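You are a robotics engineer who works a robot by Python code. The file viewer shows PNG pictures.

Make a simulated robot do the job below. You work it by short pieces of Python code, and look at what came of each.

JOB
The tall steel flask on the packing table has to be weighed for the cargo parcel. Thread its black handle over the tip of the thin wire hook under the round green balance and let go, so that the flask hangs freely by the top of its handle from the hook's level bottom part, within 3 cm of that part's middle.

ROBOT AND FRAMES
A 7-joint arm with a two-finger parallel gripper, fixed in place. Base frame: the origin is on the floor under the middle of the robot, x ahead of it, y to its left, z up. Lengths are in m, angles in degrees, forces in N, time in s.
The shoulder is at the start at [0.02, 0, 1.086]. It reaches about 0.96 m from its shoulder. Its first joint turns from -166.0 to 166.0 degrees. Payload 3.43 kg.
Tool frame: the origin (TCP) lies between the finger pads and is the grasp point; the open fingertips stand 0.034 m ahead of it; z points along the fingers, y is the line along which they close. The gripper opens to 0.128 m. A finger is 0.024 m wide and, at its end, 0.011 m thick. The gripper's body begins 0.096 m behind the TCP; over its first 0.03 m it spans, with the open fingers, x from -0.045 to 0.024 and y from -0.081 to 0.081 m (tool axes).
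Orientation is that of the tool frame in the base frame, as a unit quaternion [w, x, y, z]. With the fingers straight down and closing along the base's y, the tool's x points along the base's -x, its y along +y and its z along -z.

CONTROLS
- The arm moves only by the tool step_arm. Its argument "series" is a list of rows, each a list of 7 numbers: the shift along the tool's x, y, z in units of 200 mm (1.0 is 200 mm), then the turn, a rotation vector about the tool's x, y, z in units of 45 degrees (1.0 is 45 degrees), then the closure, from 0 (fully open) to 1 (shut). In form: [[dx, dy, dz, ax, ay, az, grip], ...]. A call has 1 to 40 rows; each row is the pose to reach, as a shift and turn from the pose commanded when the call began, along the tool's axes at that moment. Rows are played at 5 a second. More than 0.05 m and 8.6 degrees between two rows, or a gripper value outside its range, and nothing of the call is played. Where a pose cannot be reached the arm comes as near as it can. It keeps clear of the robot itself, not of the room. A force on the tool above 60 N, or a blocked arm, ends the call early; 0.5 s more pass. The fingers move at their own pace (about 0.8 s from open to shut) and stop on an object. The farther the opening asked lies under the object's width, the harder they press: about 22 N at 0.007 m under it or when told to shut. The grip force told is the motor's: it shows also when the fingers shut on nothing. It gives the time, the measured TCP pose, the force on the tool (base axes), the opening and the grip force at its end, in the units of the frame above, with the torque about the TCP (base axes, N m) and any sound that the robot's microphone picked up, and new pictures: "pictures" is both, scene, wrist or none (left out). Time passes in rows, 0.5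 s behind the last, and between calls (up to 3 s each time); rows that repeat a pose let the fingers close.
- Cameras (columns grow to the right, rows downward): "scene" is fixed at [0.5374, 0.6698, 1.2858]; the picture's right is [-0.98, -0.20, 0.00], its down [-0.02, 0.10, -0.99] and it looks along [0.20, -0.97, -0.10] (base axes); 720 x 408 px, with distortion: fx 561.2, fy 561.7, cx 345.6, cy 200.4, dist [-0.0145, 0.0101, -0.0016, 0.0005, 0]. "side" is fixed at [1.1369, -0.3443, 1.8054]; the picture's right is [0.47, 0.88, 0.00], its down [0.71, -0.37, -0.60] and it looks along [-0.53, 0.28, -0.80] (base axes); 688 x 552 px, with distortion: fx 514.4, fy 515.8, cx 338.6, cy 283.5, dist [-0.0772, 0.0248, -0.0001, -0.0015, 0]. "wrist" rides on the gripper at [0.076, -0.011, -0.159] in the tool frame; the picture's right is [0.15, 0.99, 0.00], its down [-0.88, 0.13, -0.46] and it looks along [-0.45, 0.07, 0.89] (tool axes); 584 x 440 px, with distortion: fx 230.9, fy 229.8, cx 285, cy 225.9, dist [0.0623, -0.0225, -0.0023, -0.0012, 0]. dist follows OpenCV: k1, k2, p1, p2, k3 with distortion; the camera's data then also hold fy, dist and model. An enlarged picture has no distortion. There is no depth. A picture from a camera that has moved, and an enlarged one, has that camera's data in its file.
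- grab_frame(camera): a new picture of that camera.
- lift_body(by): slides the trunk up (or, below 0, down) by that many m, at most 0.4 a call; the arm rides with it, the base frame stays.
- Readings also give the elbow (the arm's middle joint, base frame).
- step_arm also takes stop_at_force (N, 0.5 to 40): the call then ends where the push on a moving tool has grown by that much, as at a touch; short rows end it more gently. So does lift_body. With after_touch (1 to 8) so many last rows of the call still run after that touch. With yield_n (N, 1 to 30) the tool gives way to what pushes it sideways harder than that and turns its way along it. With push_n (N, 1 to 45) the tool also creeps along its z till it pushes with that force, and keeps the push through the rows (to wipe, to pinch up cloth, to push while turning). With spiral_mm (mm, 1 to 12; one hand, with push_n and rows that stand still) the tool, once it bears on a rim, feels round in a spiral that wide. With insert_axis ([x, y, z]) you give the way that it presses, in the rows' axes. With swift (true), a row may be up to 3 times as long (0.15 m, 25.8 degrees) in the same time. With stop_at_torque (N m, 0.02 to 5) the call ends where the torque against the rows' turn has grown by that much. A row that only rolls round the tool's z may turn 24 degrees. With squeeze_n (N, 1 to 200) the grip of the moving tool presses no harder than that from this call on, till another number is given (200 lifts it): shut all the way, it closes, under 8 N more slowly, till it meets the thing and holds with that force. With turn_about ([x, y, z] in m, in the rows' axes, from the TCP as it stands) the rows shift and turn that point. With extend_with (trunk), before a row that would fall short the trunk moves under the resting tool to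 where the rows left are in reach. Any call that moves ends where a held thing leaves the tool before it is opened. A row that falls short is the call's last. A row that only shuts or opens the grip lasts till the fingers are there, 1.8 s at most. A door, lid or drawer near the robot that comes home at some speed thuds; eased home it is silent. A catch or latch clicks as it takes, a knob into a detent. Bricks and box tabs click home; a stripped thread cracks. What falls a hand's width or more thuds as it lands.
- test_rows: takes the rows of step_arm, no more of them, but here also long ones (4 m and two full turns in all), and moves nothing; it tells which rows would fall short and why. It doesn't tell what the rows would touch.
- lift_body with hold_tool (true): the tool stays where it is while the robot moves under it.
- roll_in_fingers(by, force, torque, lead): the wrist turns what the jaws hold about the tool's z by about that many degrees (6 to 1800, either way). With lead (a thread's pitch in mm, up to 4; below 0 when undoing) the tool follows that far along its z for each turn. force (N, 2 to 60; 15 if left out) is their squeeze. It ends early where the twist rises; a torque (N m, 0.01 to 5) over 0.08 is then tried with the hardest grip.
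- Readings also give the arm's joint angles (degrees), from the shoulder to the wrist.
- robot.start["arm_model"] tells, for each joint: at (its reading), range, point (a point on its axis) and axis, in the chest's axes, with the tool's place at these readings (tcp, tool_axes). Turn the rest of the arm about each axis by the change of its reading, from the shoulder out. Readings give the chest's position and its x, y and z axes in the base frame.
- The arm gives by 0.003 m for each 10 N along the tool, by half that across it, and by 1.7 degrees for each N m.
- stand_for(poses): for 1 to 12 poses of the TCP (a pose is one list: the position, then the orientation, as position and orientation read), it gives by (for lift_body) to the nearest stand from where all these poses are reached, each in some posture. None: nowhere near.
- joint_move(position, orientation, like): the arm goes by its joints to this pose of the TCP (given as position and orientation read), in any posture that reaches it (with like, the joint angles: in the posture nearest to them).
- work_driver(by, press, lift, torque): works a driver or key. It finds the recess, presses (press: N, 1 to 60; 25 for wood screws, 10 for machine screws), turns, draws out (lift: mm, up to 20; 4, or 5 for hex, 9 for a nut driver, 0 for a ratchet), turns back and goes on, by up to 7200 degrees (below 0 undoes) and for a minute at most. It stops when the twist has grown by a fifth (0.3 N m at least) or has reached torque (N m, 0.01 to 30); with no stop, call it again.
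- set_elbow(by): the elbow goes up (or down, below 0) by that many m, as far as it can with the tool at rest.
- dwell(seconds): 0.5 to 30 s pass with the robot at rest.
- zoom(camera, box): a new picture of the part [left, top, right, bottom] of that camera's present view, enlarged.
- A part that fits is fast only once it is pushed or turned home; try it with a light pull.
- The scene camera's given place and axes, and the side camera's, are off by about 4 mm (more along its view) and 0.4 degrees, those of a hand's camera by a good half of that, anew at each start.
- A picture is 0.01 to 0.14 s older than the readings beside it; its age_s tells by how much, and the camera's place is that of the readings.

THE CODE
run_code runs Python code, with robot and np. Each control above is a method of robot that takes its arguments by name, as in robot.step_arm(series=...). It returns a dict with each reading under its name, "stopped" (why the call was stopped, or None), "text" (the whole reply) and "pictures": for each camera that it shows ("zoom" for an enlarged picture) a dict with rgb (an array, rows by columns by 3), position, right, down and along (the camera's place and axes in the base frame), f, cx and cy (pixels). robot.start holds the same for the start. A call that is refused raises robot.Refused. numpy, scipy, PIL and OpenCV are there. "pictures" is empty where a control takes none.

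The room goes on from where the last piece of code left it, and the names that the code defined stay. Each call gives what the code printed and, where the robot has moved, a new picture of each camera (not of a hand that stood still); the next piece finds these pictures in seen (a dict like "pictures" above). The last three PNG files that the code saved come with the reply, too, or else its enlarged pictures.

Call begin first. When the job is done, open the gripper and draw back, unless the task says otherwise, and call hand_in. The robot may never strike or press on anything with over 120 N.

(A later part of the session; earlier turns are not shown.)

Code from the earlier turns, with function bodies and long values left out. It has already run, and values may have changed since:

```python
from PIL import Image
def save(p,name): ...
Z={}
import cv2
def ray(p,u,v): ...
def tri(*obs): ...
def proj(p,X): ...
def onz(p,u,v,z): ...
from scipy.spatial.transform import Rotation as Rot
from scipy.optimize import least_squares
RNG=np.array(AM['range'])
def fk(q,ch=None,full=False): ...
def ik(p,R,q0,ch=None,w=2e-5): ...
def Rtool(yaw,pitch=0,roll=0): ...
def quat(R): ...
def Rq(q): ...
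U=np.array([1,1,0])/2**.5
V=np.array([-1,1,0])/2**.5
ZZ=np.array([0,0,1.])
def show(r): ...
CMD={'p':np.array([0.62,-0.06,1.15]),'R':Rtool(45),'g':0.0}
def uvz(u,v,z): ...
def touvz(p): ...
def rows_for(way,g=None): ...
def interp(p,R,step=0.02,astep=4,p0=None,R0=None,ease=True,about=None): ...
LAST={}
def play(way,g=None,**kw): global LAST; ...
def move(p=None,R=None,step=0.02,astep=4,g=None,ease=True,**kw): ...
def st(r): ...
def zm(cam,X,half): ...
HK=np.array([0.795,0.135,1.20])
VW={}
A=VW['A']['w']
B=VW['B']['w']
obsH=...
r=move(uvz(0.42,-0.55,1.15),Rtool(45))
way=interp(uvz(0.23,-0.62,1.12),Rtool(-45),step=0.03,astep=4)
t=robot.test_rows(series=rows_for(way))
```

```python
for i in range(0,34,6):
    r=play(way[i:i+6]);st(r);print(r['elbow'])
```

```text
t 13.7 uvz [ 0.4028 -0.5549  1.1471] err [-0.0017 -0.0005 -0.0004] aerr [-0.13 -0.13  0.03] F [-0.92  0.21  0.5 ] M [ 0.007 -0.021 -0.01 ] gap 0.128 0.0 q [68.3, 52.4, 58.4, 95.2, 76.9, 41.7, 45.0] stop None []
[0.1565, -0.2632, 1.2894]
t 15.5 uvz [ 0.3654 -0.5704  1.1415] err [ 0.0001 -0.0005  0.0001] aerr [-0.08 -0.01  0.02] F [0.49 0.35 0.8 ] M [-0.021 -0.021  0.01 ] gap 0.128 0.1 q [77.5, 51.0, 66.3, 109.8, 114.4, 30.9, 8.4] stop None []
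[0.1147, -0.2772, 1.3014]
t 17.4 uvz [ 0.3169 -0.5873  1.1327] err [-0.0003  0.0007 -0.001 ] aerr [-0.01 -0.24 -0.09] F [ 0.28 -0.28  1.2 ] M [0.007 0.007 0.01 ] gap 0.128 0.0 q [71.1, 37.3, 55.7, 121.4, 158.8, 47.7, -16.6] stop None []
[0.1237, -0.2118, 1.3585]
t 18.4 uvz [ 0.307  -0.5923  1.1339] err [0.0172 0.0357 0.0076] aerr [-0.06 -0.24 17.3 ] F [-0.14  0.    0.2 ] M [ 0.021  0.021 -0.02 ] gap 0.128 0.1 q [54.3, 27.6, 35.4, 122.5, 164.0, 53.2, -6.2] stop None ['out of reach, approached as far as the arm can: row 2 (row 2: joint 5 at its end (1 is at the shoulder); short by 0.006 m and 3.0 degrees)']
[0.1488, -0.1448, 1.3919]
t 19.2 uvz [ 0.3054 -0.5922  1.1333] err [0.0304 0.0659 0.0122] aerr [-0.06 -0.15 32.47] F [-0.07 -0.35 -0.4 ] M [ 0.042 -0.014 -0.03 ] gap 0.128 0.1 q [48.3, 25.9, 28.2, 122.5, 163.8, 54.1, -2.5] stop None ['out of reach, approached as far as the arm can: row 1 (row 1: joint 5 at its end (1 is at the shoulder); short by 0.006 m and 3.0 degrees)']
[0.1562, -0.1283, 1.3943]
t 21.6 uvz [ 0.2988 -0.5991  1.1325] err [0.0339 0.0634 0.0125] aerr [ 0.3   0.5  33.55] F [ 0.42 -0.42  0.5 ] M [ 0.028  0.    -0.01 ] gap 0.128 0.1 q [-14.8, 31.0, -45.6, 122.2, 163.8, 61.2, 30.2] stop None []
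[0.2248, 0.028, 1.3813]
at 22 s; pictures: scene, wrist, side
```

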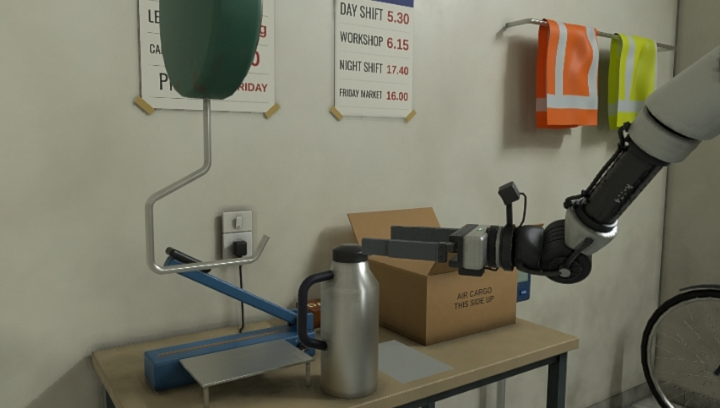

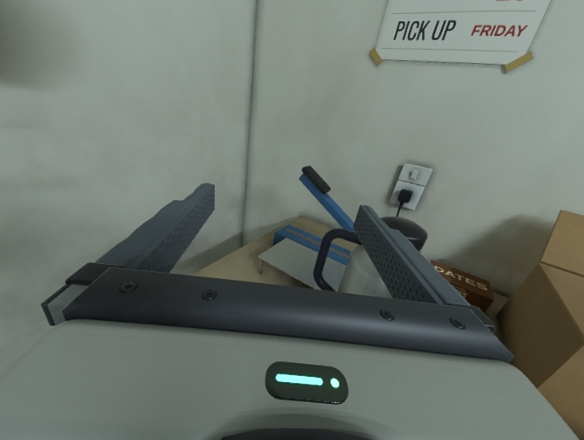

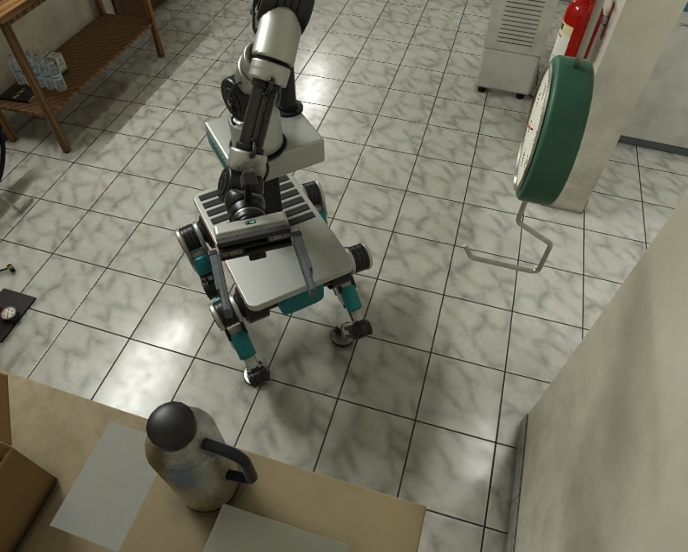

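```python
def sync(r):
    CMD['p']=np.array(r['position']);CMD['R']=Rq(r['orientation'])
def play(way,g=None,**kw):
    global LAST
    if g is not None: CMD['g']=g
    for i in range(0,len(way),40):
        w=way[i:i+40]
        r=robot.step_arm(series=rows_for(w),**kw);LAST=r
        if r['stopped'] or 'out of reach' in r['text']:
            print('STOPPED',r['stopped'],r['text']);sync(r);raise RuntimeError('stopped')
        CMD['p'],CMD['R']=w[-1]
    return r
sync(LAST)
def ik_el(p,R,q0,ez):
    def f(q):
        pp,RR,pts=fk(q,full=True)
        return np.r_[(pp-p),0.3*Rot.from_matrix(RR@R.T).as_rotvec(),0.3*(pts[3][2]-ez),1e-6*(q-q0)]
    s=least_squares(f,np.clip(q0,RNG[:,0]+1,RNG[:,1]-1),bounds=(RNG[:,0],RNG[:,1]))
    return s.x,np.linalg.norm(s.fun[:7])
def simj(qa,qb,n=7):
    for s in np.linspace(0,1,n):
        p,R,pts=fk(np.array(qa)*(1-s)+np.array(qb)*s,full=True)
        print('  ',touvz(p),'yaw %.0f tilt %.1f'%(np.degrees(np.arctan2(R[1,2],R[0,2])),np.degrees(np.arccos(R[2,0]))),'elbow',touvz(pts[3]),'wrist',touvz(pts[5]))
qH,e=ik_el(uvz(0.45,-0.545,1.11),Rtool(45),np.array([70,90,90,90,0,30,90.]),1.12);print(qH,e)
qP,e=ik_el(uvz(0.23,-0.68,1.11),Rtool(-45),np.array([70,90,90,90,0,-80,90.]),1.12);print(qP,e)
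simj(qH,qP)
print('from now');simj(LAST['joint angles'],qH)
```

```text
[69.015  84.4119 87.5364 87.6736 10.1299 26.6535 85.029 ] 3.230309315302606e-08
[ 71.5667  84.6225  89.6435 109.7308   4.6756 -83.0651  92.1698] 7.6504279837195e-09
code12:24: RuntimeWarning: invalid value encountered in arccos
  print('  ',touvz(p),'yaw %.0f tilt %.1f'%(np.degrees(np.arctan2(R[1,2],R[0,2])),np.degrees(np.arccos(R[2,0]))),'elbow',touvz(pts[3]),'wrist',touvz(pts[5]))
   [ 0.45  -0.545  1.11 ] yaw 45 tilt nan elbow [-0.0979 -0.3564  1.12  ] wrist [ 0.199 -0.545  1.11 ]
   [ 0.4492 -0.5916  1.1025] yaw 30 tilt 1.7 elbow [-0.1004 -0.3556  1.12  ] wrist [ 0.2067 -0.5269  1.1098]
   [ 0.4308 -0.6334  1.0979] yaw 15 tilt 2.7 elbow [-0.1029 -0.3547  1.12  ] wrist [ 0.2135 -0.5082  1.1097]
   [ 0.3965 -0.6662  1.0966] yaw 0 tilt 3.0 elbow [-0.1055 -0.3538  1.12  ] wrist [ 0.2192 -0.4891  1.1097]
   [ 0.3492 -0.6866  1.0987] yaw -15 tilt 2.7 elbow [-0.108  -0.3529  1.12  ] wrist [ 0.2239 -0.4694  1.1098]
   [ 0.2923 -0.6918  1.1035] yaw -30 tilt 1.6 elbow [-0.1105 -0.352   1.12  ] wrist [ 0.2275 -0.4494  1.1099]
   [ 0.23 -0.68  1.11] yaw -45 tilt nan elbow [-0.113  -0.3511  1.12  ] wrist [ 0.23  -0.429  1.11 ]
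from now
   [ 0.3008 -0.5991  1.1328] yaw -11 tilt 0.5 elbow [ 0.181  -0.1407  1.3821] wrist [ 0.1617 -0.3902  1.1348]
   [ 0.4045 -0.5274  0.9594] yaw 13 tilt 23.4 elbow [ 0.1889 -0.2031  1.3415] wrist [ 0.2072 -0.4034  1.0528]
   [ 0.4608 -0.4192  0.8523] yaw 40 tilt 39.5 elbow [ 0.1699 -0.2649  1.2965] wrist [ 0.2463 -0.4016  0.9814]
   [ 0.4986 -0.336   0.8335] yaw 61 tilt 43.8 elbow [ 0.1264 -0.3171  1.2504] wrist [ 0.2836 -0.3993  0.9466]
   [ 0.5268 -0.3238  0.8834] yaw 69 tilt 35.7 elbow [ 0.063  -0.3527  1.2053] wrist [ 0.3084 -0.4192  0.9621]
   [ 0.5272 -0.3989  0.9798] yaw 63 tilt 19.4 elbow [-0.0141 -0.367   1.162 ] wrist [ 0.2915 -0.4732  1.0238]
   [ 0.45  -0.545  1.11 ] yaw 45 tilt nan elbow [-0.0979 -0.3564  1.12  ] wrist [ 0.199 -0.545  1.11 ]
at 22 s; pictures: none, as the robot has not moved
```

```python
r=move(uvz(0.45,-0.545,1.11),Rtool(45));st(r);print(r['elbow'])
simj(r['joint angles'],qH)
```

```text
t 26.3 uvz [ 0.4501 -0.546   1.1101] err [ 0.0008 -0.0006  0.0001] aerr [ 0.    0.   -0.13] F [ 0.49 -0.07 -0.4 ] M [-0.007  0.007  0.01 ] gap 0.128 0.1 q [2.0, 50.1, -36.0, 87.7, 121.9, 93.1, 53.4] stop None []
[0.3126, -0.0307, 1.2942]
   [ 0.4514 -0.5448  1.1115] yaw 45 tilt 0.1 elbow [ 0.2007 -0.2444  1.2951] wrist [ 0.2004 -0.5443  1.1111]
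   [ 0.4617 -0.5015  0.9642] yaw 52 tilt 21.6 elbow [ 0.1743 -0.2889  1.2601] wrist [ 0.217  -0.5333  1.0105]
   [ 0.4707 -0.4363  0.8829] yaw 63 tilt 34.5 elbow [ 0.1358 -0.3253  1.2266] wrist [ 0.2391 -0.5102  0.9456]
   [ 0.4853 -0.3891  0.8658] yaw 70 tilt 37.3 elbow [ 0.0874 -0.3516  1.1958] wrist [ 0.2643 -0.4919  0.9259]
   [ 0.5017 -0.3878  0.9013] yaw 70 tilt 30.7 elbow [ 0.0309 -0.3664  1.1681] wrist [ 0.2793 -0.4921  0.953 ]
   [ 0.502  -0.4433  0.983 ] yaw 62 tilt 17.4 elbow [-0.0317 -0.3686  1.1432] wrist [ 0.2639 -0.5139  1.0194]
   [ 0.45  -0.545  1.11 ] yaw 45 tilt nan elbow [-0.0979 -0.3564  1.12  ] wrist [ 0.199 -0.545  1.11 ]
at 26 s; pictures: scene, wrist, side
```

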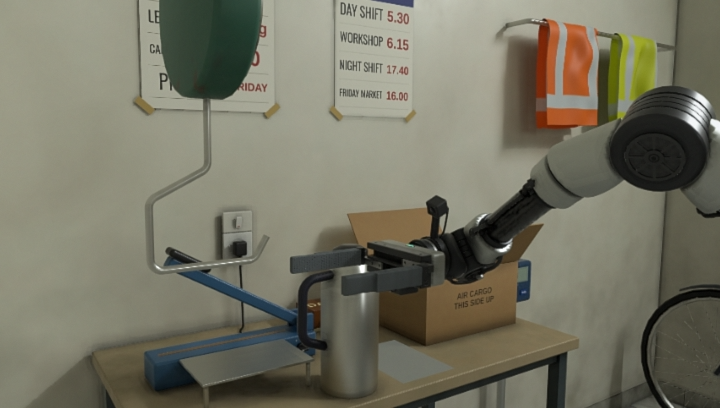

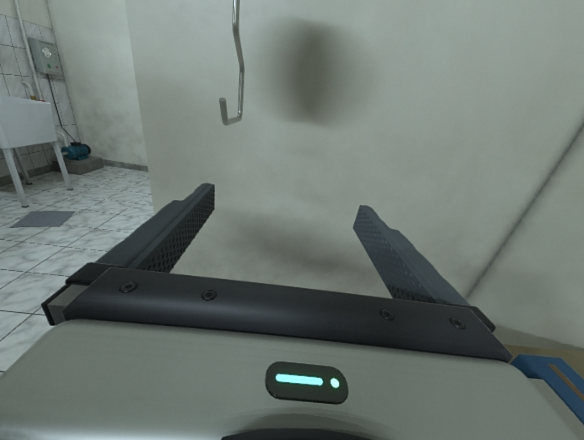

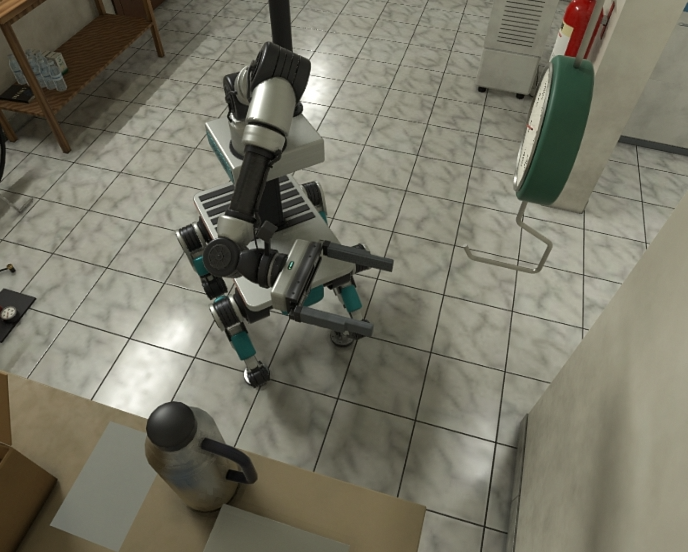

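```python
def ik_j3(p,R,q0,j3):
    def f(q):
        pp,RR=fk(q)
        return np.r_[(pp-p),0.3*Rot.from_matrix(RR@R.T).as_rotvec(),0.003*(q[2]-j3),1e-6*(q-q0)]
    s=least_squares(f,np.clip(q0,RNG[:,0]+1,RNG[:,1]-1),bounds=(RNG[:,0],RNG[:,1]))
    return s.x,np.linalg.norm(s.fun[:7])
def jm(p,R,q):
    global LAST
    r=robot.joint_move(position=[float(x) for x in p],orientation=quat(R),like=[float(x) for x in q]);LAST=r
    if r['stopped']: print(r['text']);sync(r);raise RuntimeError('stopped')
    CMD['p']=np.array(p,float);CMD['R']=R
    return r
q=np.array(r['joint angles']);P=uvz(0.45,-0.545,1.11)
for j3 in (-10,15,40,60,75,87.5):
    q,e=ik_j3(P,Rtool(45),q,j3);print(q.round(),e)
    r=jm(P,Rtool(45),q);st(r)
```

```text
[ 19.  45. -10.  88. 108.  81.  48.] 1.9737216984659558e-08
t 27.9 uvz [ 0.4497 -0.5442  1.1093] err [-0.0008  0.0004 -0.0007] aerr [ 0.06 -0.15 -0.28] F [ 0.   -0.57 -0.1 ] M [0.014 0.    0.02 ] gap 0.128 0.1 q [19.8, 44.8, -8.8, 87.6, 107.5, 80.2, 47.3] stop None []
[36. 45. 15. 88. 96. 69. 45.] 1.6669226233887728e-08
t 29.4 uvz [ 0.4496 -0.5445  1.1093] err [-0.0007  0.0001 -0.0007] aerr [-0.03  0.07 -0.1 ] F [-0.78  0.78  0.  ] M [ 0.007 -0.035 -0.02 ] gap 0.128 0.0 q [36.2, 45.4, 15.2, 87.6, 95.9, 68.3, 45.1] stop None []
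[52. 52. 40. 88. 82. 55. 45.] 1.9023871523841396e-08
t 30.9 uvz [ 0.4499 -0.5443  1.1097] err [-0.0006  0.0004 -0.0003] aerr [ 0.18 -0.01 -0.1 ] F [-0.28  0.    0.5 ] M [-0.014 -0.     0.01 ] gap 0.128 0.0 q [51.6, 51.4, 39.6, 87.6, 82.1, 55.0, 45.4] stop None []
[62. 62. 60. 88. 64. 42. 51.] 2.318373740641737e-08
t 32.2 uvz [ 0.4506 -0.5447  1.1102] err [0.0002 0.0007 0.0002] aerr [ 0.11 -0.04 -0.18] F [ 0.28 -0.85 -0.4 ] M [-0.014 -0.014  0.   ] gap 0.128 0.1 q [61.7, 61.4, 59.2, 87.8, 65.5, 42.1, 49.8] stop None []
[67. 73. 75. 88. 41. 32. 63.] 3.525473827155932e-08
t 33.4 uvz [ 0.4496 -0.5452  1.1107] err [-0.0002 -0.0004  0.0007] aerr [0.01 0.18 0.15] F [-0.64  0.35 -0.5 ] M [0.007 0.021 0.   ] gap 0.128 0.0 q [66.8, 71.5, 73.4, 87.5, 44.2, 32.7, 61.9] stop None []
[69. 84. 87. 88. 10. 27. 85.] 5.566119301347357e-08
t 34.7 uvz [ 0.4501 -0.545   1.1106] err [0.     0.0001 0.0006] aerr [-0.15 -0.06  0.08] F [-0.28 -0.42  0.6 ] M [-0.021 -0.007  0.01 ] gap 0.128 0.1 q [68.7, 82.5, 85.8, 87.5, 15.0, 27.0, 81.7] stop None []
at 35 s; pictures: scene, wrist, side
```

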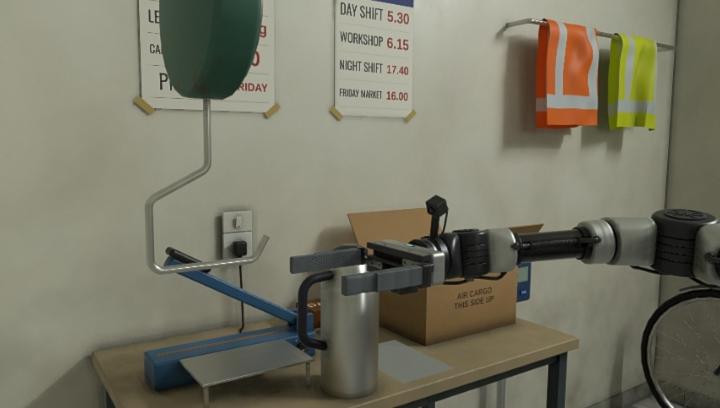

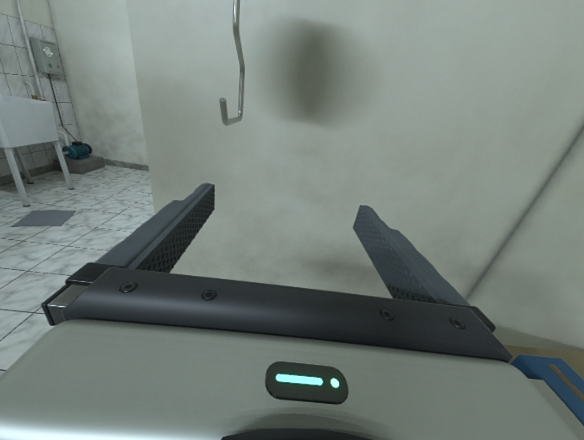

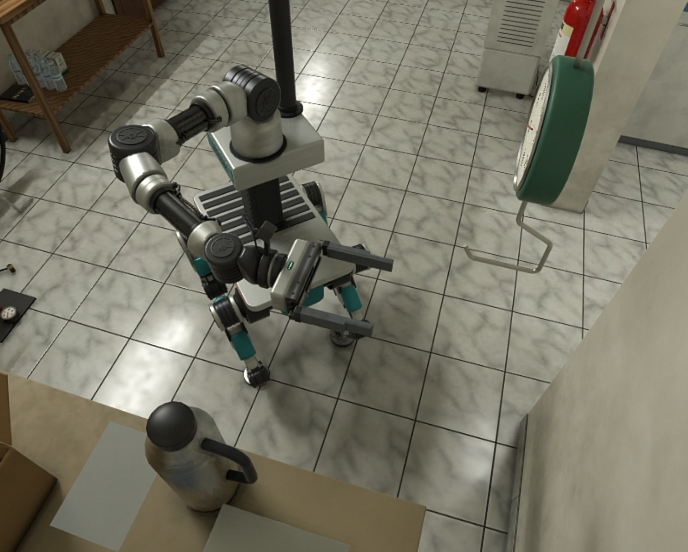

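```python
way=interp(uvz(0.23,-0.66,1.11),Rtool(-45),step=0.03,astep=4)
print(robot.test_rows(series=rows_for(way))['text'])
for i in range(0,34,6):
    r=play(way[i:i+6]);st(r);print(r['elbow'])
```

```text
every row is in reach
t 36.4 uvz [ 0.4328 -0.5544  1.1108] err [0.0006 0.0007 0.0008] aerr [-0.08 -0.03  0.13] F [-0.64 -0.21 -0.3 ] M [0.021 0.007 0.02 ] gap 0.128 0.0 q [72.9, 83.4, 87.5, 94.3, 16.0, 16.9, 79.9] stop None []
[0.1608, -0.3295, 1.1233]
t 38.1 uvz [ 0.3869 -0.5778  1.1098] err [-0.0003 -0.0001 -0.0002] aerr [-0.09  0.07 -0.16] F [-0.21 -0.35  0.5 ] M [-0.021 -0.049  0.   ] gap 0.128 0.1 q [79.8, 88.3, 92.5, 107.4, 15.5, -8.8, 76.7] stop None []
[0.1205, -0.3478, 1.0974]
t 39.8 uvz [ 0.3313 -0.6078  1.1103] err [0.0008 0.0006 0.0003] aerr [-0.16  0.17  0.24] F [-0.28 -0.14  0.1 ] M [ 0.028  0.014 -0.01 ] gap 0.128 0.1 q [81.5, 93.2, 95.9, 116.9, 8.3, -39.5, 79.1] stop None []
[0.1062, -0.3515, 1.072]
t 41.5 uvz [ 0.2768 -0.6361  1.1106] err [0.0007 0.0005 0.0006] aerr [0.04 0.16 0.08] F [-0.07 -0.64 -0.5 ] M [0. 0. 0.] gap 0.128 0.0 q [77.4, 94.0, 96.4, 118.4, 3.0, -67.1, 81.6] stop None []
[0.1323, -0.3411, 1.0676]
t 43.3 uvz [ 0.24   -0.6568  1.1093] err [ 0.0019  0.0003 -0.0007] aerr [0.1  0.05 0.07] F [ 0.14 -0.28 -0.2 ] M [-0.021  0.007  0.01 ] gap 0.128 0.0 q [72.9, 93.4, 96.0, 114.7, 0.3, -83.1, 83.0] stop None []
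[0.1568, -0.3327, 1.0711]
t 44.4 uvz [ 0.2293 -0.659   1.1098] err [-0.0012  0.0003 -0.0002] aerr [0.03 0.07 0.1 ] F [-0.   -0.85 -0.1 ] M [ 0.007 -0.021  0.   ] gap 0.128 0.0 q [71.7, 93.2, 95.9, 113.4, -0.1, -86.5, 83.2] stop None []
[0.1656, -0.3308, 1.0699]
at 44 s; pictures: scene, wrist, side
```

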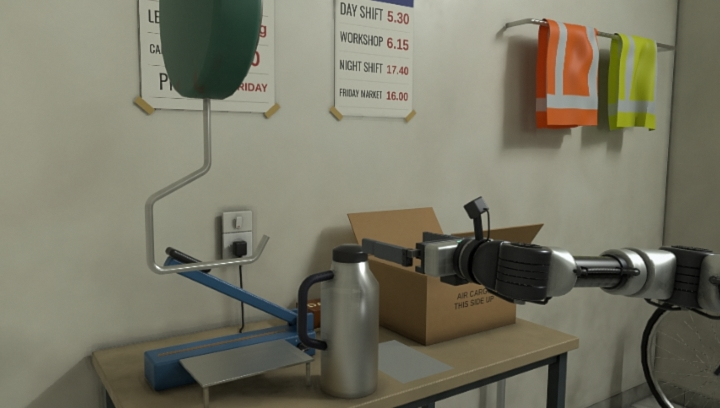

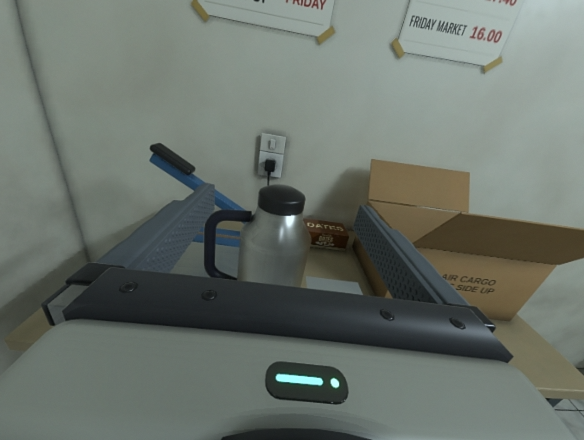

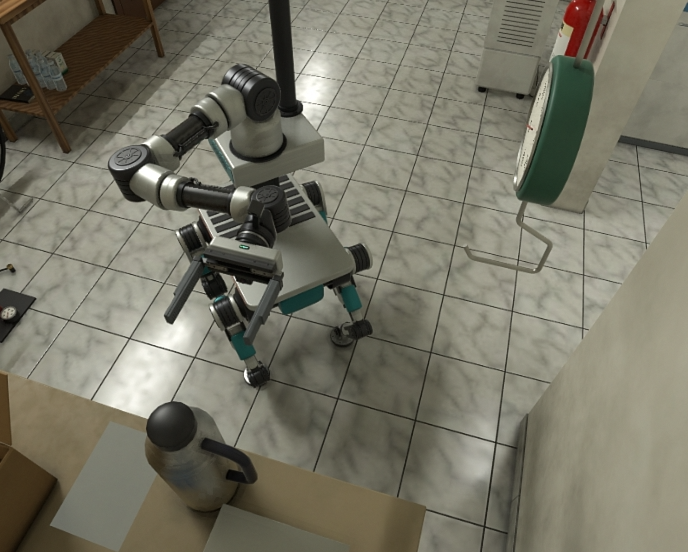

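```python
FC=uvz(0.23,-0.843,0.95)
VW['C']={'w':robot.zoom(camera='wrist',box=[185,165,345,285])['pictures']['zoom'],'r':r}
r=move(uvz(0.25,-0.70,0.96),Rtool(-45));st(r);print(r['elbow'])
VW['D']={'w':zm('wrist',FC+0.03*U+0.01*ZZ,105),'r':r}
save(VW['C']['w'],'a.png');save(VW['D']['w'],'b.png')
```

```text
t 47.1 uvz [ 0.2505 -0.7006  0.9604] err [ 0.0007 -0.0001  0.0004] aerr [0.11 0.04 0.03] F [-0.14  0.71 -0.8 ] M [-0.021  0.007  0.   ] gap 0.128 0.1 q [67.0, 100.9, 80.7, 100.4, -13.7, -80.1, 97.1] stop None []
[0.1886, -0.3113, 1.0106]
at 47 s; pictures: scene, wrist, side, a.png, b.png
```

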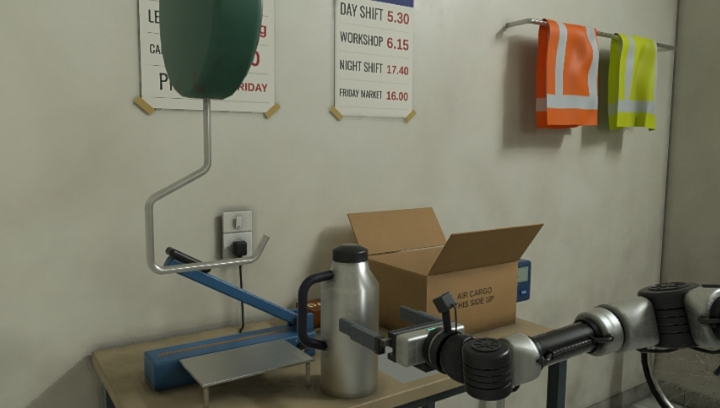

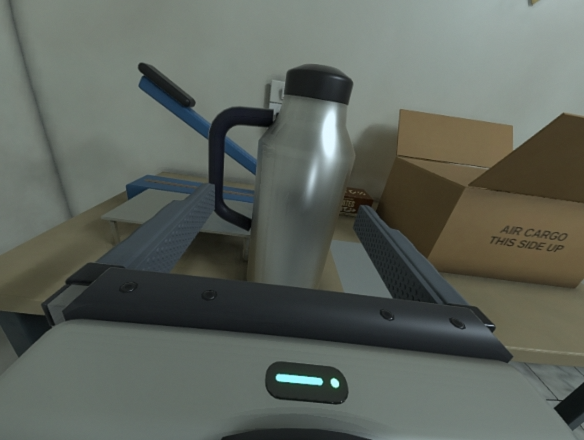

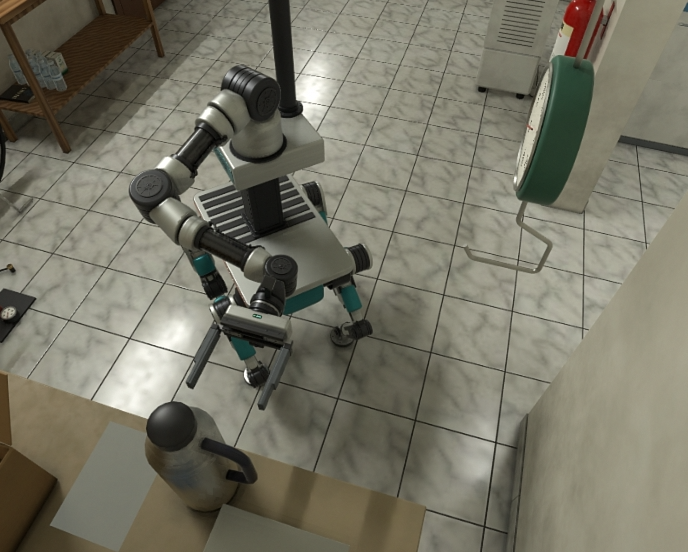

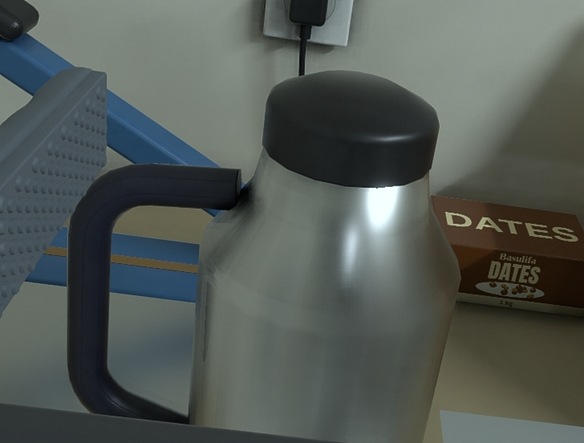

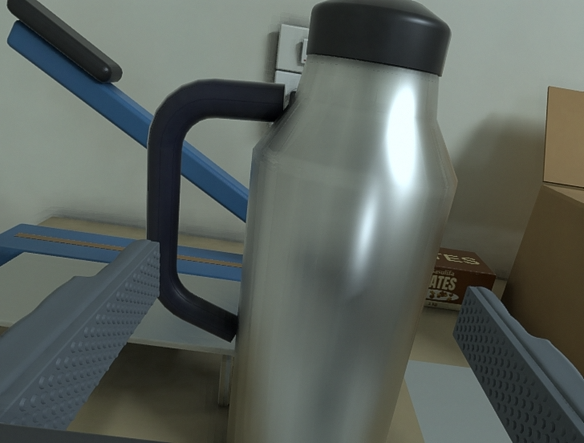

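```python
r=move(uvz(0.34,-0.70,0.96),Rtool(-65));st(r)
VW['E']={'w':zm('wrist',FC+0.03*U+0.01*ZZ,105),'r':r}
r=move(uvz(0.16,-0.70,0.96),Rtool(-20));st(r)
VW['F']={'w':zm('wrist',FC+0.03*U+0.01*ZZ,105),'r':r}
save(VW['E']['w'],'a.png');save(VW['F']['w'],'b.png')
```

```text
t 49.3 uvz [ 0.3417 -0.7002  0.9609] err [0.0014 0.0011 0.0009] aerr [0.04 0.07 0.  ] F [ 0.71 -0.71  0.5 ] M [ 0.007 -0.021  0.   ] gap 0.128 0.0 q [37.6, 102.4, 87.8, 69.7, -10.0, -98.0, 96.3] stop None []
t 53.2 uvz [ 0.159  -0.7     0.9595] err [-0.0007 -0.0007 -0.0005] aerr [-0.07 -0.4   0.13] F [0.57 0.57 0.1 ] M [ 0.     0.014 -0.01 ] gap 0.128 0.1 q [93.5, 96.9, 76.0, 107.6, -26.1, -37.3, 108.8] stop None []
at 53 s; pictures: scene, wrist, side, a.png, b.png
```

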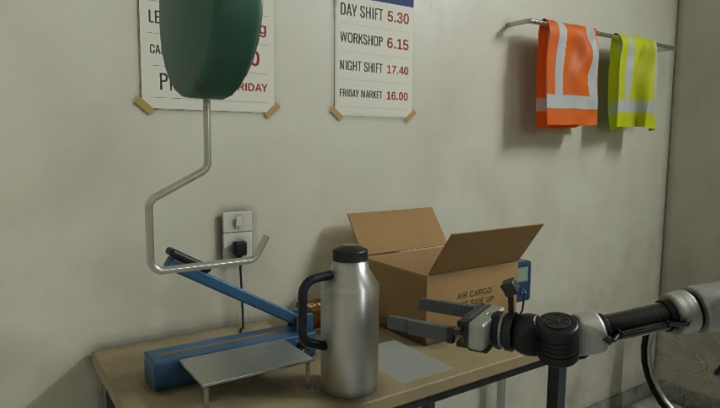

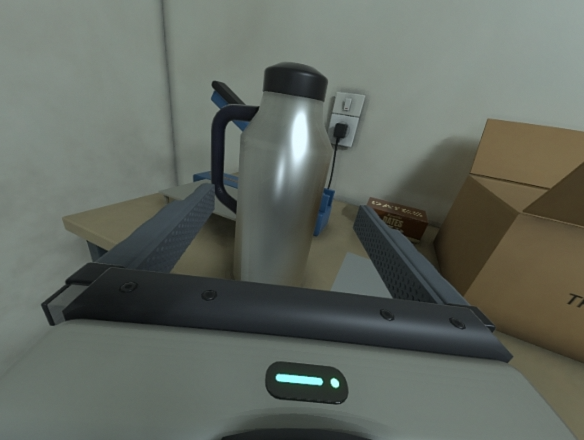

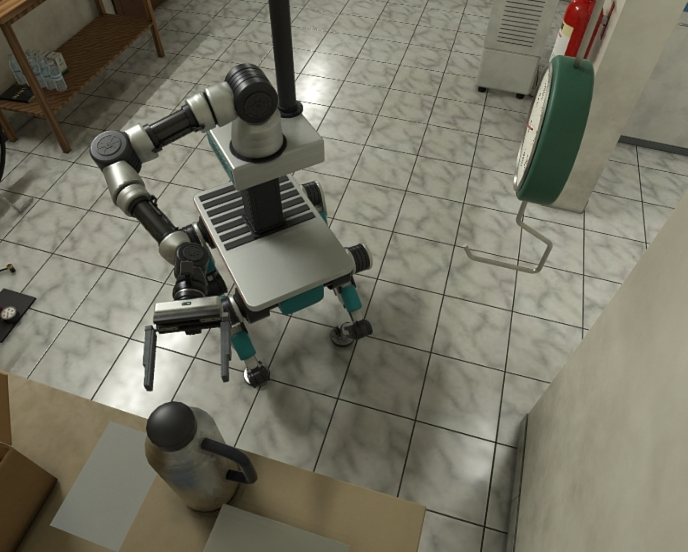

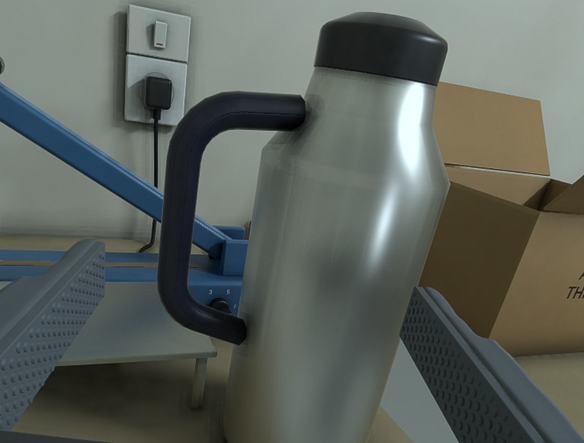

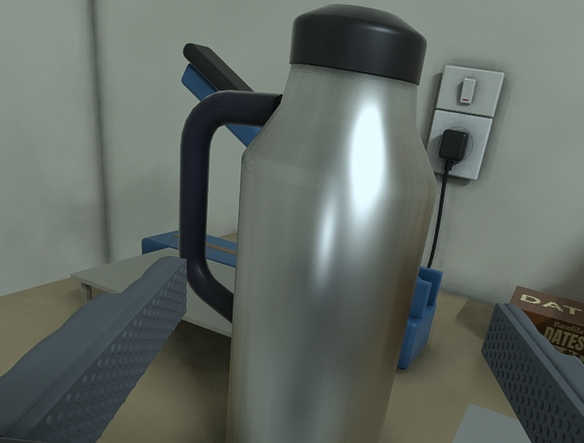

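```python
C_,D_,E_,F_=[VW[k]['w'] for k in 'CDEF']
def fitcyl(obs,x0):
    rays=[(ray(p,u,v),s) for p,u,v,s in obs]
    def f(x):
        out=[]
        for (o,d),s in rays:
            n=np.cross(d,ZZ);n/=np.linalg.norm(n)
            out.append(s*((o-uvz(x[0],x[1],0))@n)-x[2])
        return out
    s=least_squares(f,x0);return s.x,s.fun
body=[(D_,250,180,-1),(D_,236,350,-1),(D_,453,205,1),(D_,405,375,1),(E_,258,180,-1),(E_,228,380,-1),(E_,445,200,1),(E_,386,385,1),(F_,241,180,-1),(F_,231,350,-1),(F_,433,205,1),(F_,392,385,1),(C_,197,280,-1),(C_,457,295,1)]
print('body',fitcyl(body,[0.23,-0.843,0.057]))
cap=[(D_,308,40,-1),(D_,447,55,1),(E_,316,55,-1),(E_,443,68,1),(F_,291,48,-1),(F_,424,62,1),(C_,264,125,-1),(C_,437,145,1)]
print('cap',fitcyl(cap,[0.23,-0.843,0.036]))
bar=[(D_,148,160,-1),(D_,181,160,1),(D_,147,230,-1),(D_,178,230,1),(E_,165,170,-1),(E_,197,180,1),(E_,158,260,-1),(E_,189,260,1),(F_,181,160,-1),(F_,209,160,1),(F_,179,240,-1),(F_,206,240,1),(C_,68,300,-1),(C_,110,300,1)]
print('bar',fitcyl(bar,[0.34,-0.843,0.01]))
def onv(p,u,v,v0):
    o,d=ray(p,u,v);return touvz(o+d*(v0-o@V)/(d@V))
for nm,px in {'top bar top in':(283,85),'top bar bot in':(283,121),'top bar top out':(200,80),'top bar bot out':(205,117),'inner corner':(186,124),'inner c low':(181,140),'outer':(148,130),'lowin':(177,278),'lowin2':(237,315),'lowout':(234,342),'shoulder':(252,150),'cap bottom':(307,55)}.items():
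    print(nm,onv(D_,*px,-0.84))
# fingertips against the hand camera's data
r=VW['D']['r'];Rm=Rq(r['orientation']);pm=np.array(r['position'])
for y in(-0.064,0.064):
    for x in(0.012,-0.012): print(y,x,proj(D_,pm+Rm@np.array([x,y,0.034])))
```

```text
body (array([ 0.2272, -0.8383,  0.059 ]), array([ 0.0008, -0.0002,  0.    , -0.0002,  0.    ,  0.0003,  0.0005,
        0.0008, -0.001 , -0.0009, -0.0007, -0.0002,  0.0006,  0.0001]))
cap (array([ 0.2271, -0.8383,  0.0364]), array([ 0.0003, -0.0005, -0.0002,  0.0002, -0.0004, -0.0001,  0.0002,
        0.0004]))
bar (array([ 0.3376, -0.8404,  0.0093]), array([-0.0002, -0.    ,  0.0004, -0.0006, -0.0004,  0.0002,  0.0003,
       -0.0001, -0.0005,  0.0004,  0.0006, -0.0001, -0.0001,  0.0003]))
top bar top in [ 0.2743 -0.84    1.0322]
top bar bot in [ 0.2721 -0.84    1.0142]
top bar top out [ 0.3191 -0.84    1.028 ]
top bar bot out [ 0.3154 -0.84    1.0099]
inner corner [ 0.3258 -0.84    1.0047]
inner c low [ 0.3284 -0.84    0.9958]
outer [ 0.347  -0.84    0.9984]
lowin [ 0.3284 -0.84    0.911 ]
lowin2 [ 0.2878 -0.84    0.8902]
lowout [ 0.2882 -0.84    0.8692]
shoulder [ 0.2878 -0.84    0.9964]
cap bottom [ 0.2634 -0.84    1.0482]
-0.064 0.012 [[153.9862 236.3667]]
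-0.064 -0.012 [[153.6581 290.8829]]
0.064 0.012 [[461.0801 279.9578]]
0.064 -0.012 [[445.5691 330.1494]]
at 53 s; pictures: none, as the robot has not moved
```

```python
r=move(uvz(0.23,-0.70,0.925),Rtool(-46));st(r)
Rm=Rq(r['orientation']);pm=np.array(r['position'])
G={}
for nm,y in (('L',-0.064),('R',0.064)):
    G[nm]=zm('wrist',pm+Rm@np.array([0,y,0.02]),37)
    im=G[nm]['rgb'].copy()
    for x in(0.012,-0.012):
        for z in (0.034,0.0):
            for yy in (y,y+np.sign(y)*0.011):
                u,v=proj(G[nm],pm+Rm@np.array([x,yy,z]))[0];cv2.circle(im,(int(round(u)),int(round(v))),2,(255,0,0),-1);print(nm,x,yy,z,round(u,1),round(v,1))
    Image.fromarray(im).save(nm+'.png')
G['r']=r
```

```text
t 55.6 uvz [ 0.2287 -0.7004  0.9256] err [-0.0006 -0.0012  0.0006] aerr [-0.09 -0.22 -0.13] F [ 0.57 -0.14  1.  ] M [ 0.028  0.014 -0.04 ] gap 0.128 0.0 q [68.4, 101.4, 75.8, 99.7, -16.1, -80.4, 102.1] stop None []
L 0.012 -0.064 0.034 321.7 111.8
L 0.012 -0.075 0.034 243.7 100.6
L 0.012 -0.064 0.0 244.6 191.2
L 0.012 -0.075 0.0 152.0 178.4
L -0.012 -0.064 0.034 320.3 266.1
L -0.012 -0.075 0.034 246.3 256.1
L -0.012 -0.064 0.0 247.6 366.9
L -0.012 -0.075 0.0 160.7 355.6
R 0.012 0.064 0.034 294.5 111.5
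R 0.012 0.075 0.034 365.5 121.7
R 0.012 0.064 0.0 370.4 208.2
R 0.012 0.075 0.0 453.3 219.7
R -0.012 0.064 0.034 249.9 253.0
R -0.012 0.075 0.034 317.6 262.3
R -0.012 0.064 0.0 314.1 367.1
R -0.012 0.075 0.0 392.4 377.3
at 56 s; pictures: scene, wrist, side, L.png, R.png
```

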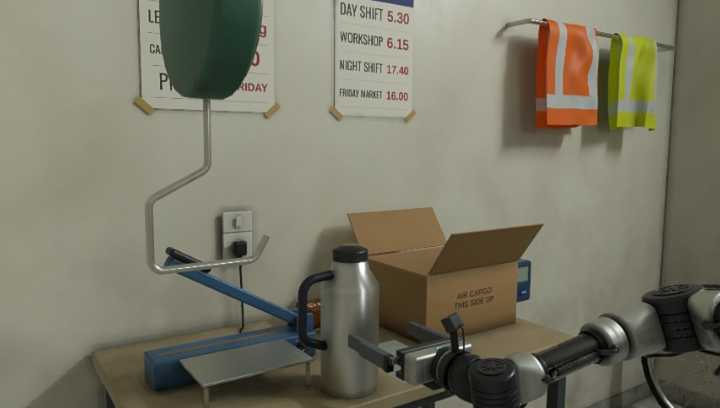

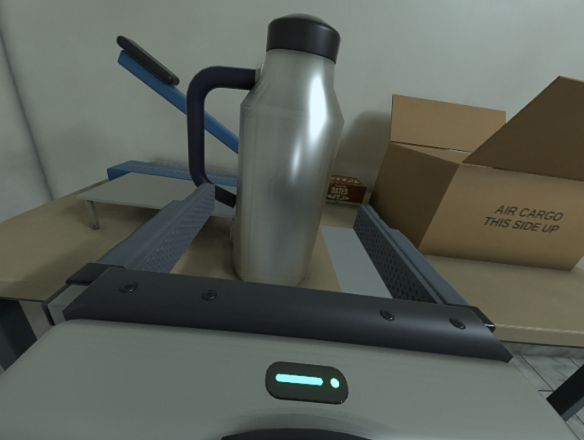

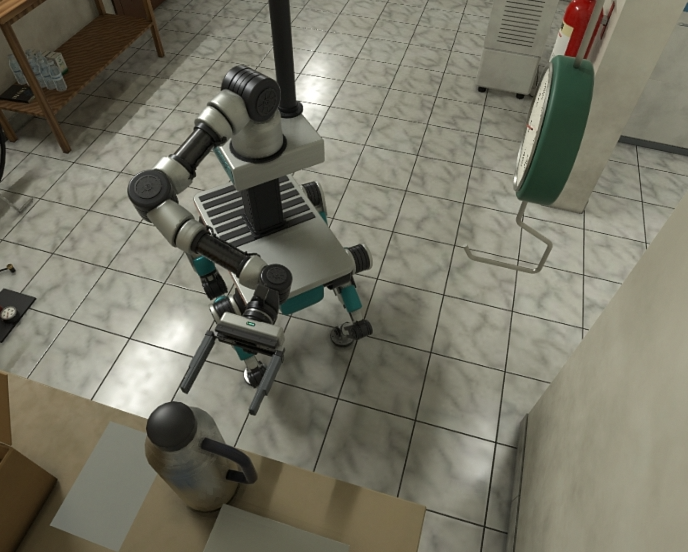

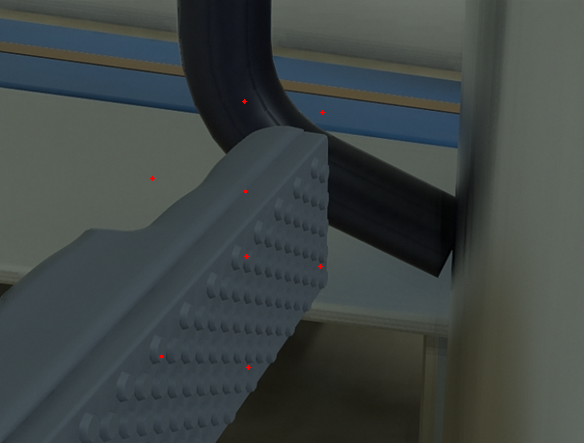

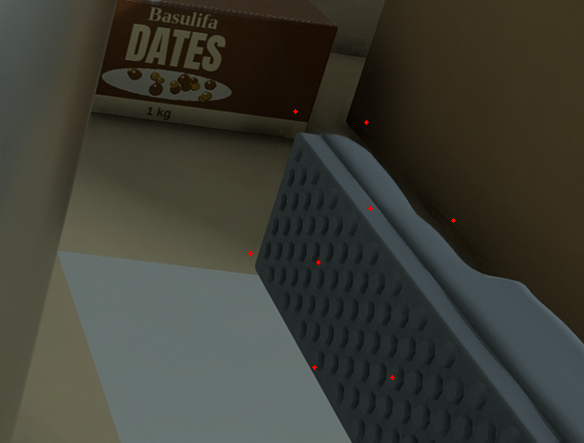

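```python
RP=Rtool(-46);PG=uvz(0.2284,-0.8383,0.928)
r=move(PG-0.10*RP[:,2],RP);st(r)
r=move(PG-0.06*RP[:,2],RP,step=0.005,stop_at_force=4);st(r)
VW['G']={'w':zm('wrist',PG,90),'r':r}
save(VW['G']['w'],'a.png');save(zm('side',PG,75),'b.png')
```

```text
t 56.8 uvz [ 0.23   -0.738   0.9292] err [-0.0003  0.0001  0.0012] aerr [-0.01 -0.44 -0.13] F [ 0.49 -0.49 -0.5 ] M [ 0.028  0.    -0.02 ] gap 0.128 0.0 q [66.1, 100.6, 77.1, 91.9, -14.9, -74.7, 103.0] stop None []
t 59.5 uvz [ 0.229  -0.7768  0.927 ] err [-0.0014  0.0008 -0.001 ] aerr [ 0.01 -0.18 -0.24] F [-0.07  0.49 -0.7 ] M [ 0.028 -0.014  0.   ] gap 0.128 0.1 q [63.3, 100.3, 77.9, 82.9, -14.4, -68.4, 104.4] stop None []
at 60 s; pictures: scene, wrist, side, a.png, b.png
```

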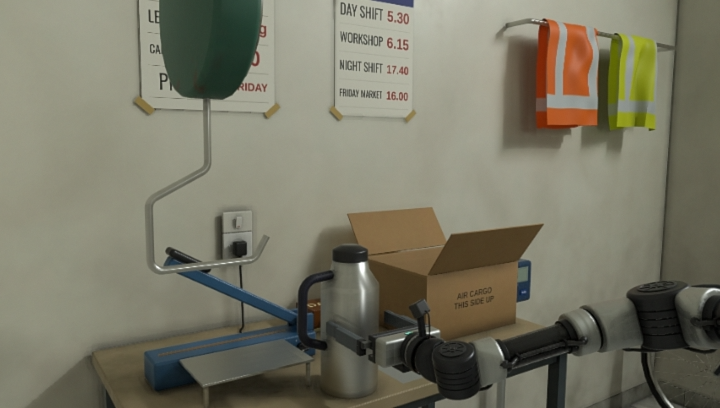

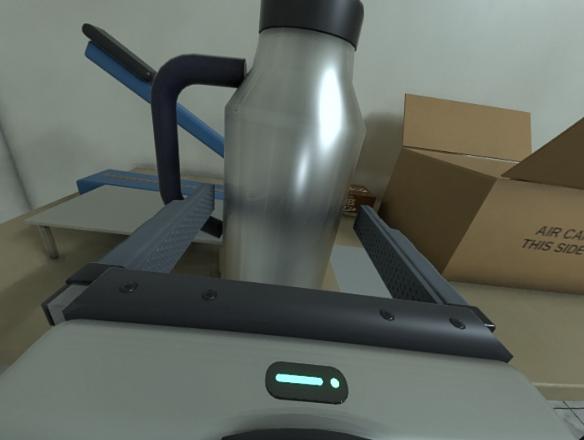

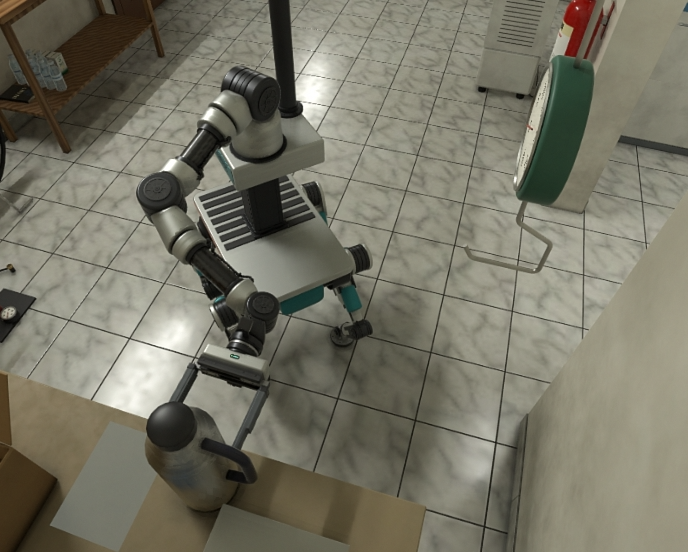

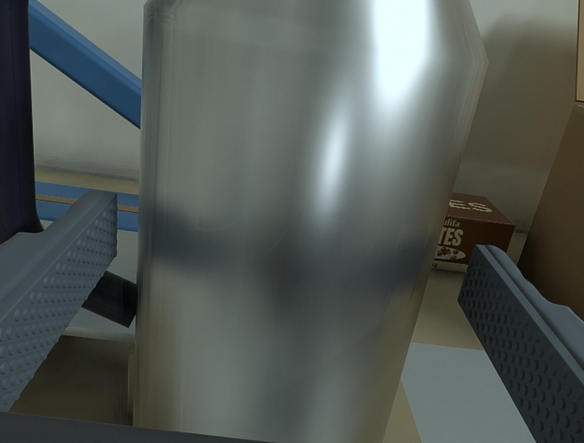

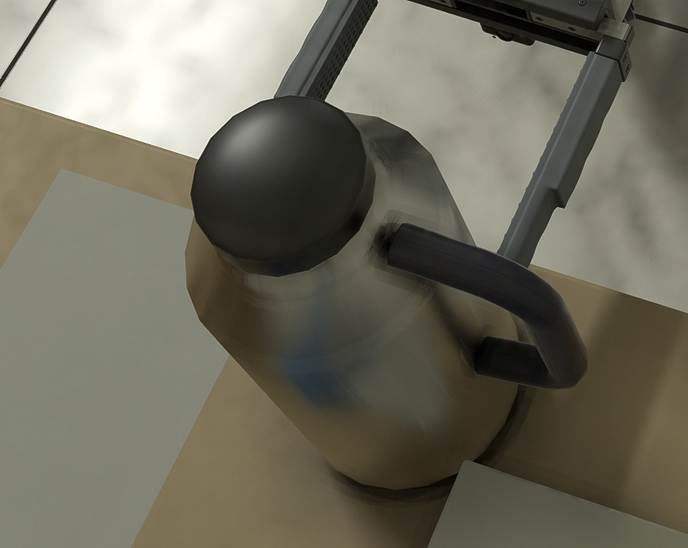

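```python
G_=VW['G']['w'];Rm=Rq(r['orientation']);pm=np.array(r['position'])
im=Image.fromarray(G_['rgb']);a=im.crop((70,160,190,340)).resize((480,720),Image.BICUBIC);b=im.crop((390,200,510,380)).resize((480,720),Image.BICUBIC)
c=Image.new('RGB',(960,720));c.paste(a,(0,0));c.paste(b,(480,0));c.save('a.png')
def tool_at(p,u,v,z,pm,Rm):
    o,d=ray(p,u,v);o=Rm.T@(o-pm);d=Rm.T@d
    return o+d*(z-o[2])/d[2]
for nm,px in {'Lf':(117,195),'Lf2':(116,255),'Rf':(477,245),'Rf2':(458,299),'Ls':(139,200),'Ls2':(137,260),'Rs':(438,240),'Rs2':(424,295)}.items():
    print(nm,tool_at(G_,*px,0.034,pm,Rm))
print('cam',Rm.T@(G_['position']-pm),'flask',Rm.T@(uvz(0.2272,-0.8383,0.928)-pm))
```

```text
Lf [ 0.0105 -0.0635  0.034 ]
Lf2 [-0.0123 -0.0636  0.034 ]
Rf [0.0108 0.0653 0.034 ]
Rf2 [-0.0115  0.0646  0.034 ]
Ls [ 0.0098 -0.0559  0.034 ]
Ls2 [-0.0131 -0.056   0.034 ]
Rs [0.0106 0.0509 0.034 ]
Rs2 [-0.0117  0.0515  0.034 ]
cam [ 0.0775 -0.0122 -0.1586] flask [0.0009 0.0005 0.0616]
at 60 s; pictures: a.png
```

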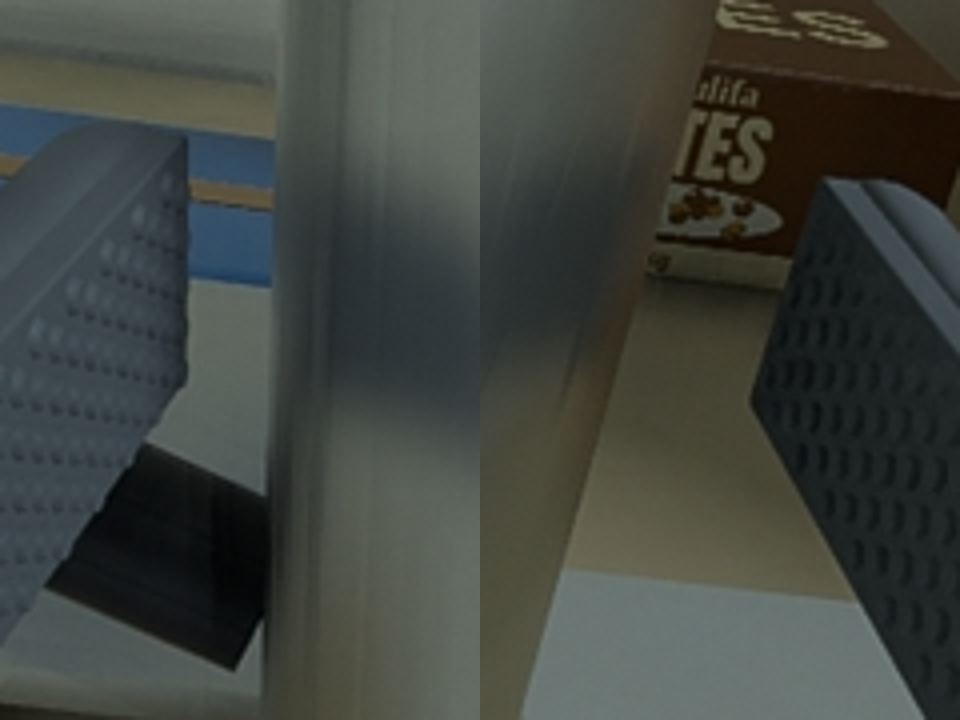

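```python
PG=PG-0.002*RP[:,1]
r=move(PG-0.06*RP[:,2],RP);st(r)
r=move(PG-0.03*RP[:,2],RP,step=0.004,stop_at_force=3);st(r)
G_=zm('wrist',PG,90);save(G_,'a.png')
```

```text
t 60.2 uvz [ 0.2309 -0.7782  0.9281] err [-0.0004 -0.0003  0.0001] aerr [ 0.01 -0.18 -0.02] F [0.35 0.64 0.6 ] M [-0.014 -0.014 -0.01 ] gap 0.128 0.1 q [63.1, 100.3, 77.9, 82.7, -14.4, -68.4, 104.4] stop None []
t 62.9 uvz [ 0.2302 -0.8082  0.9275] err [-0.0007 -0.0004 -0.0005] aerr [ 0.01 -0.18 -0.02] F [ 0.07  0.64 -0.3 ] M [-0.014  0.014  0.02 ] gap 0.128 0.1 q [60.3, 100.1, 78.5, 75.1, -14.1, -63.6, 105.5] stop None []
at 63 s; pictures: scene, wrist, side, a.png
```

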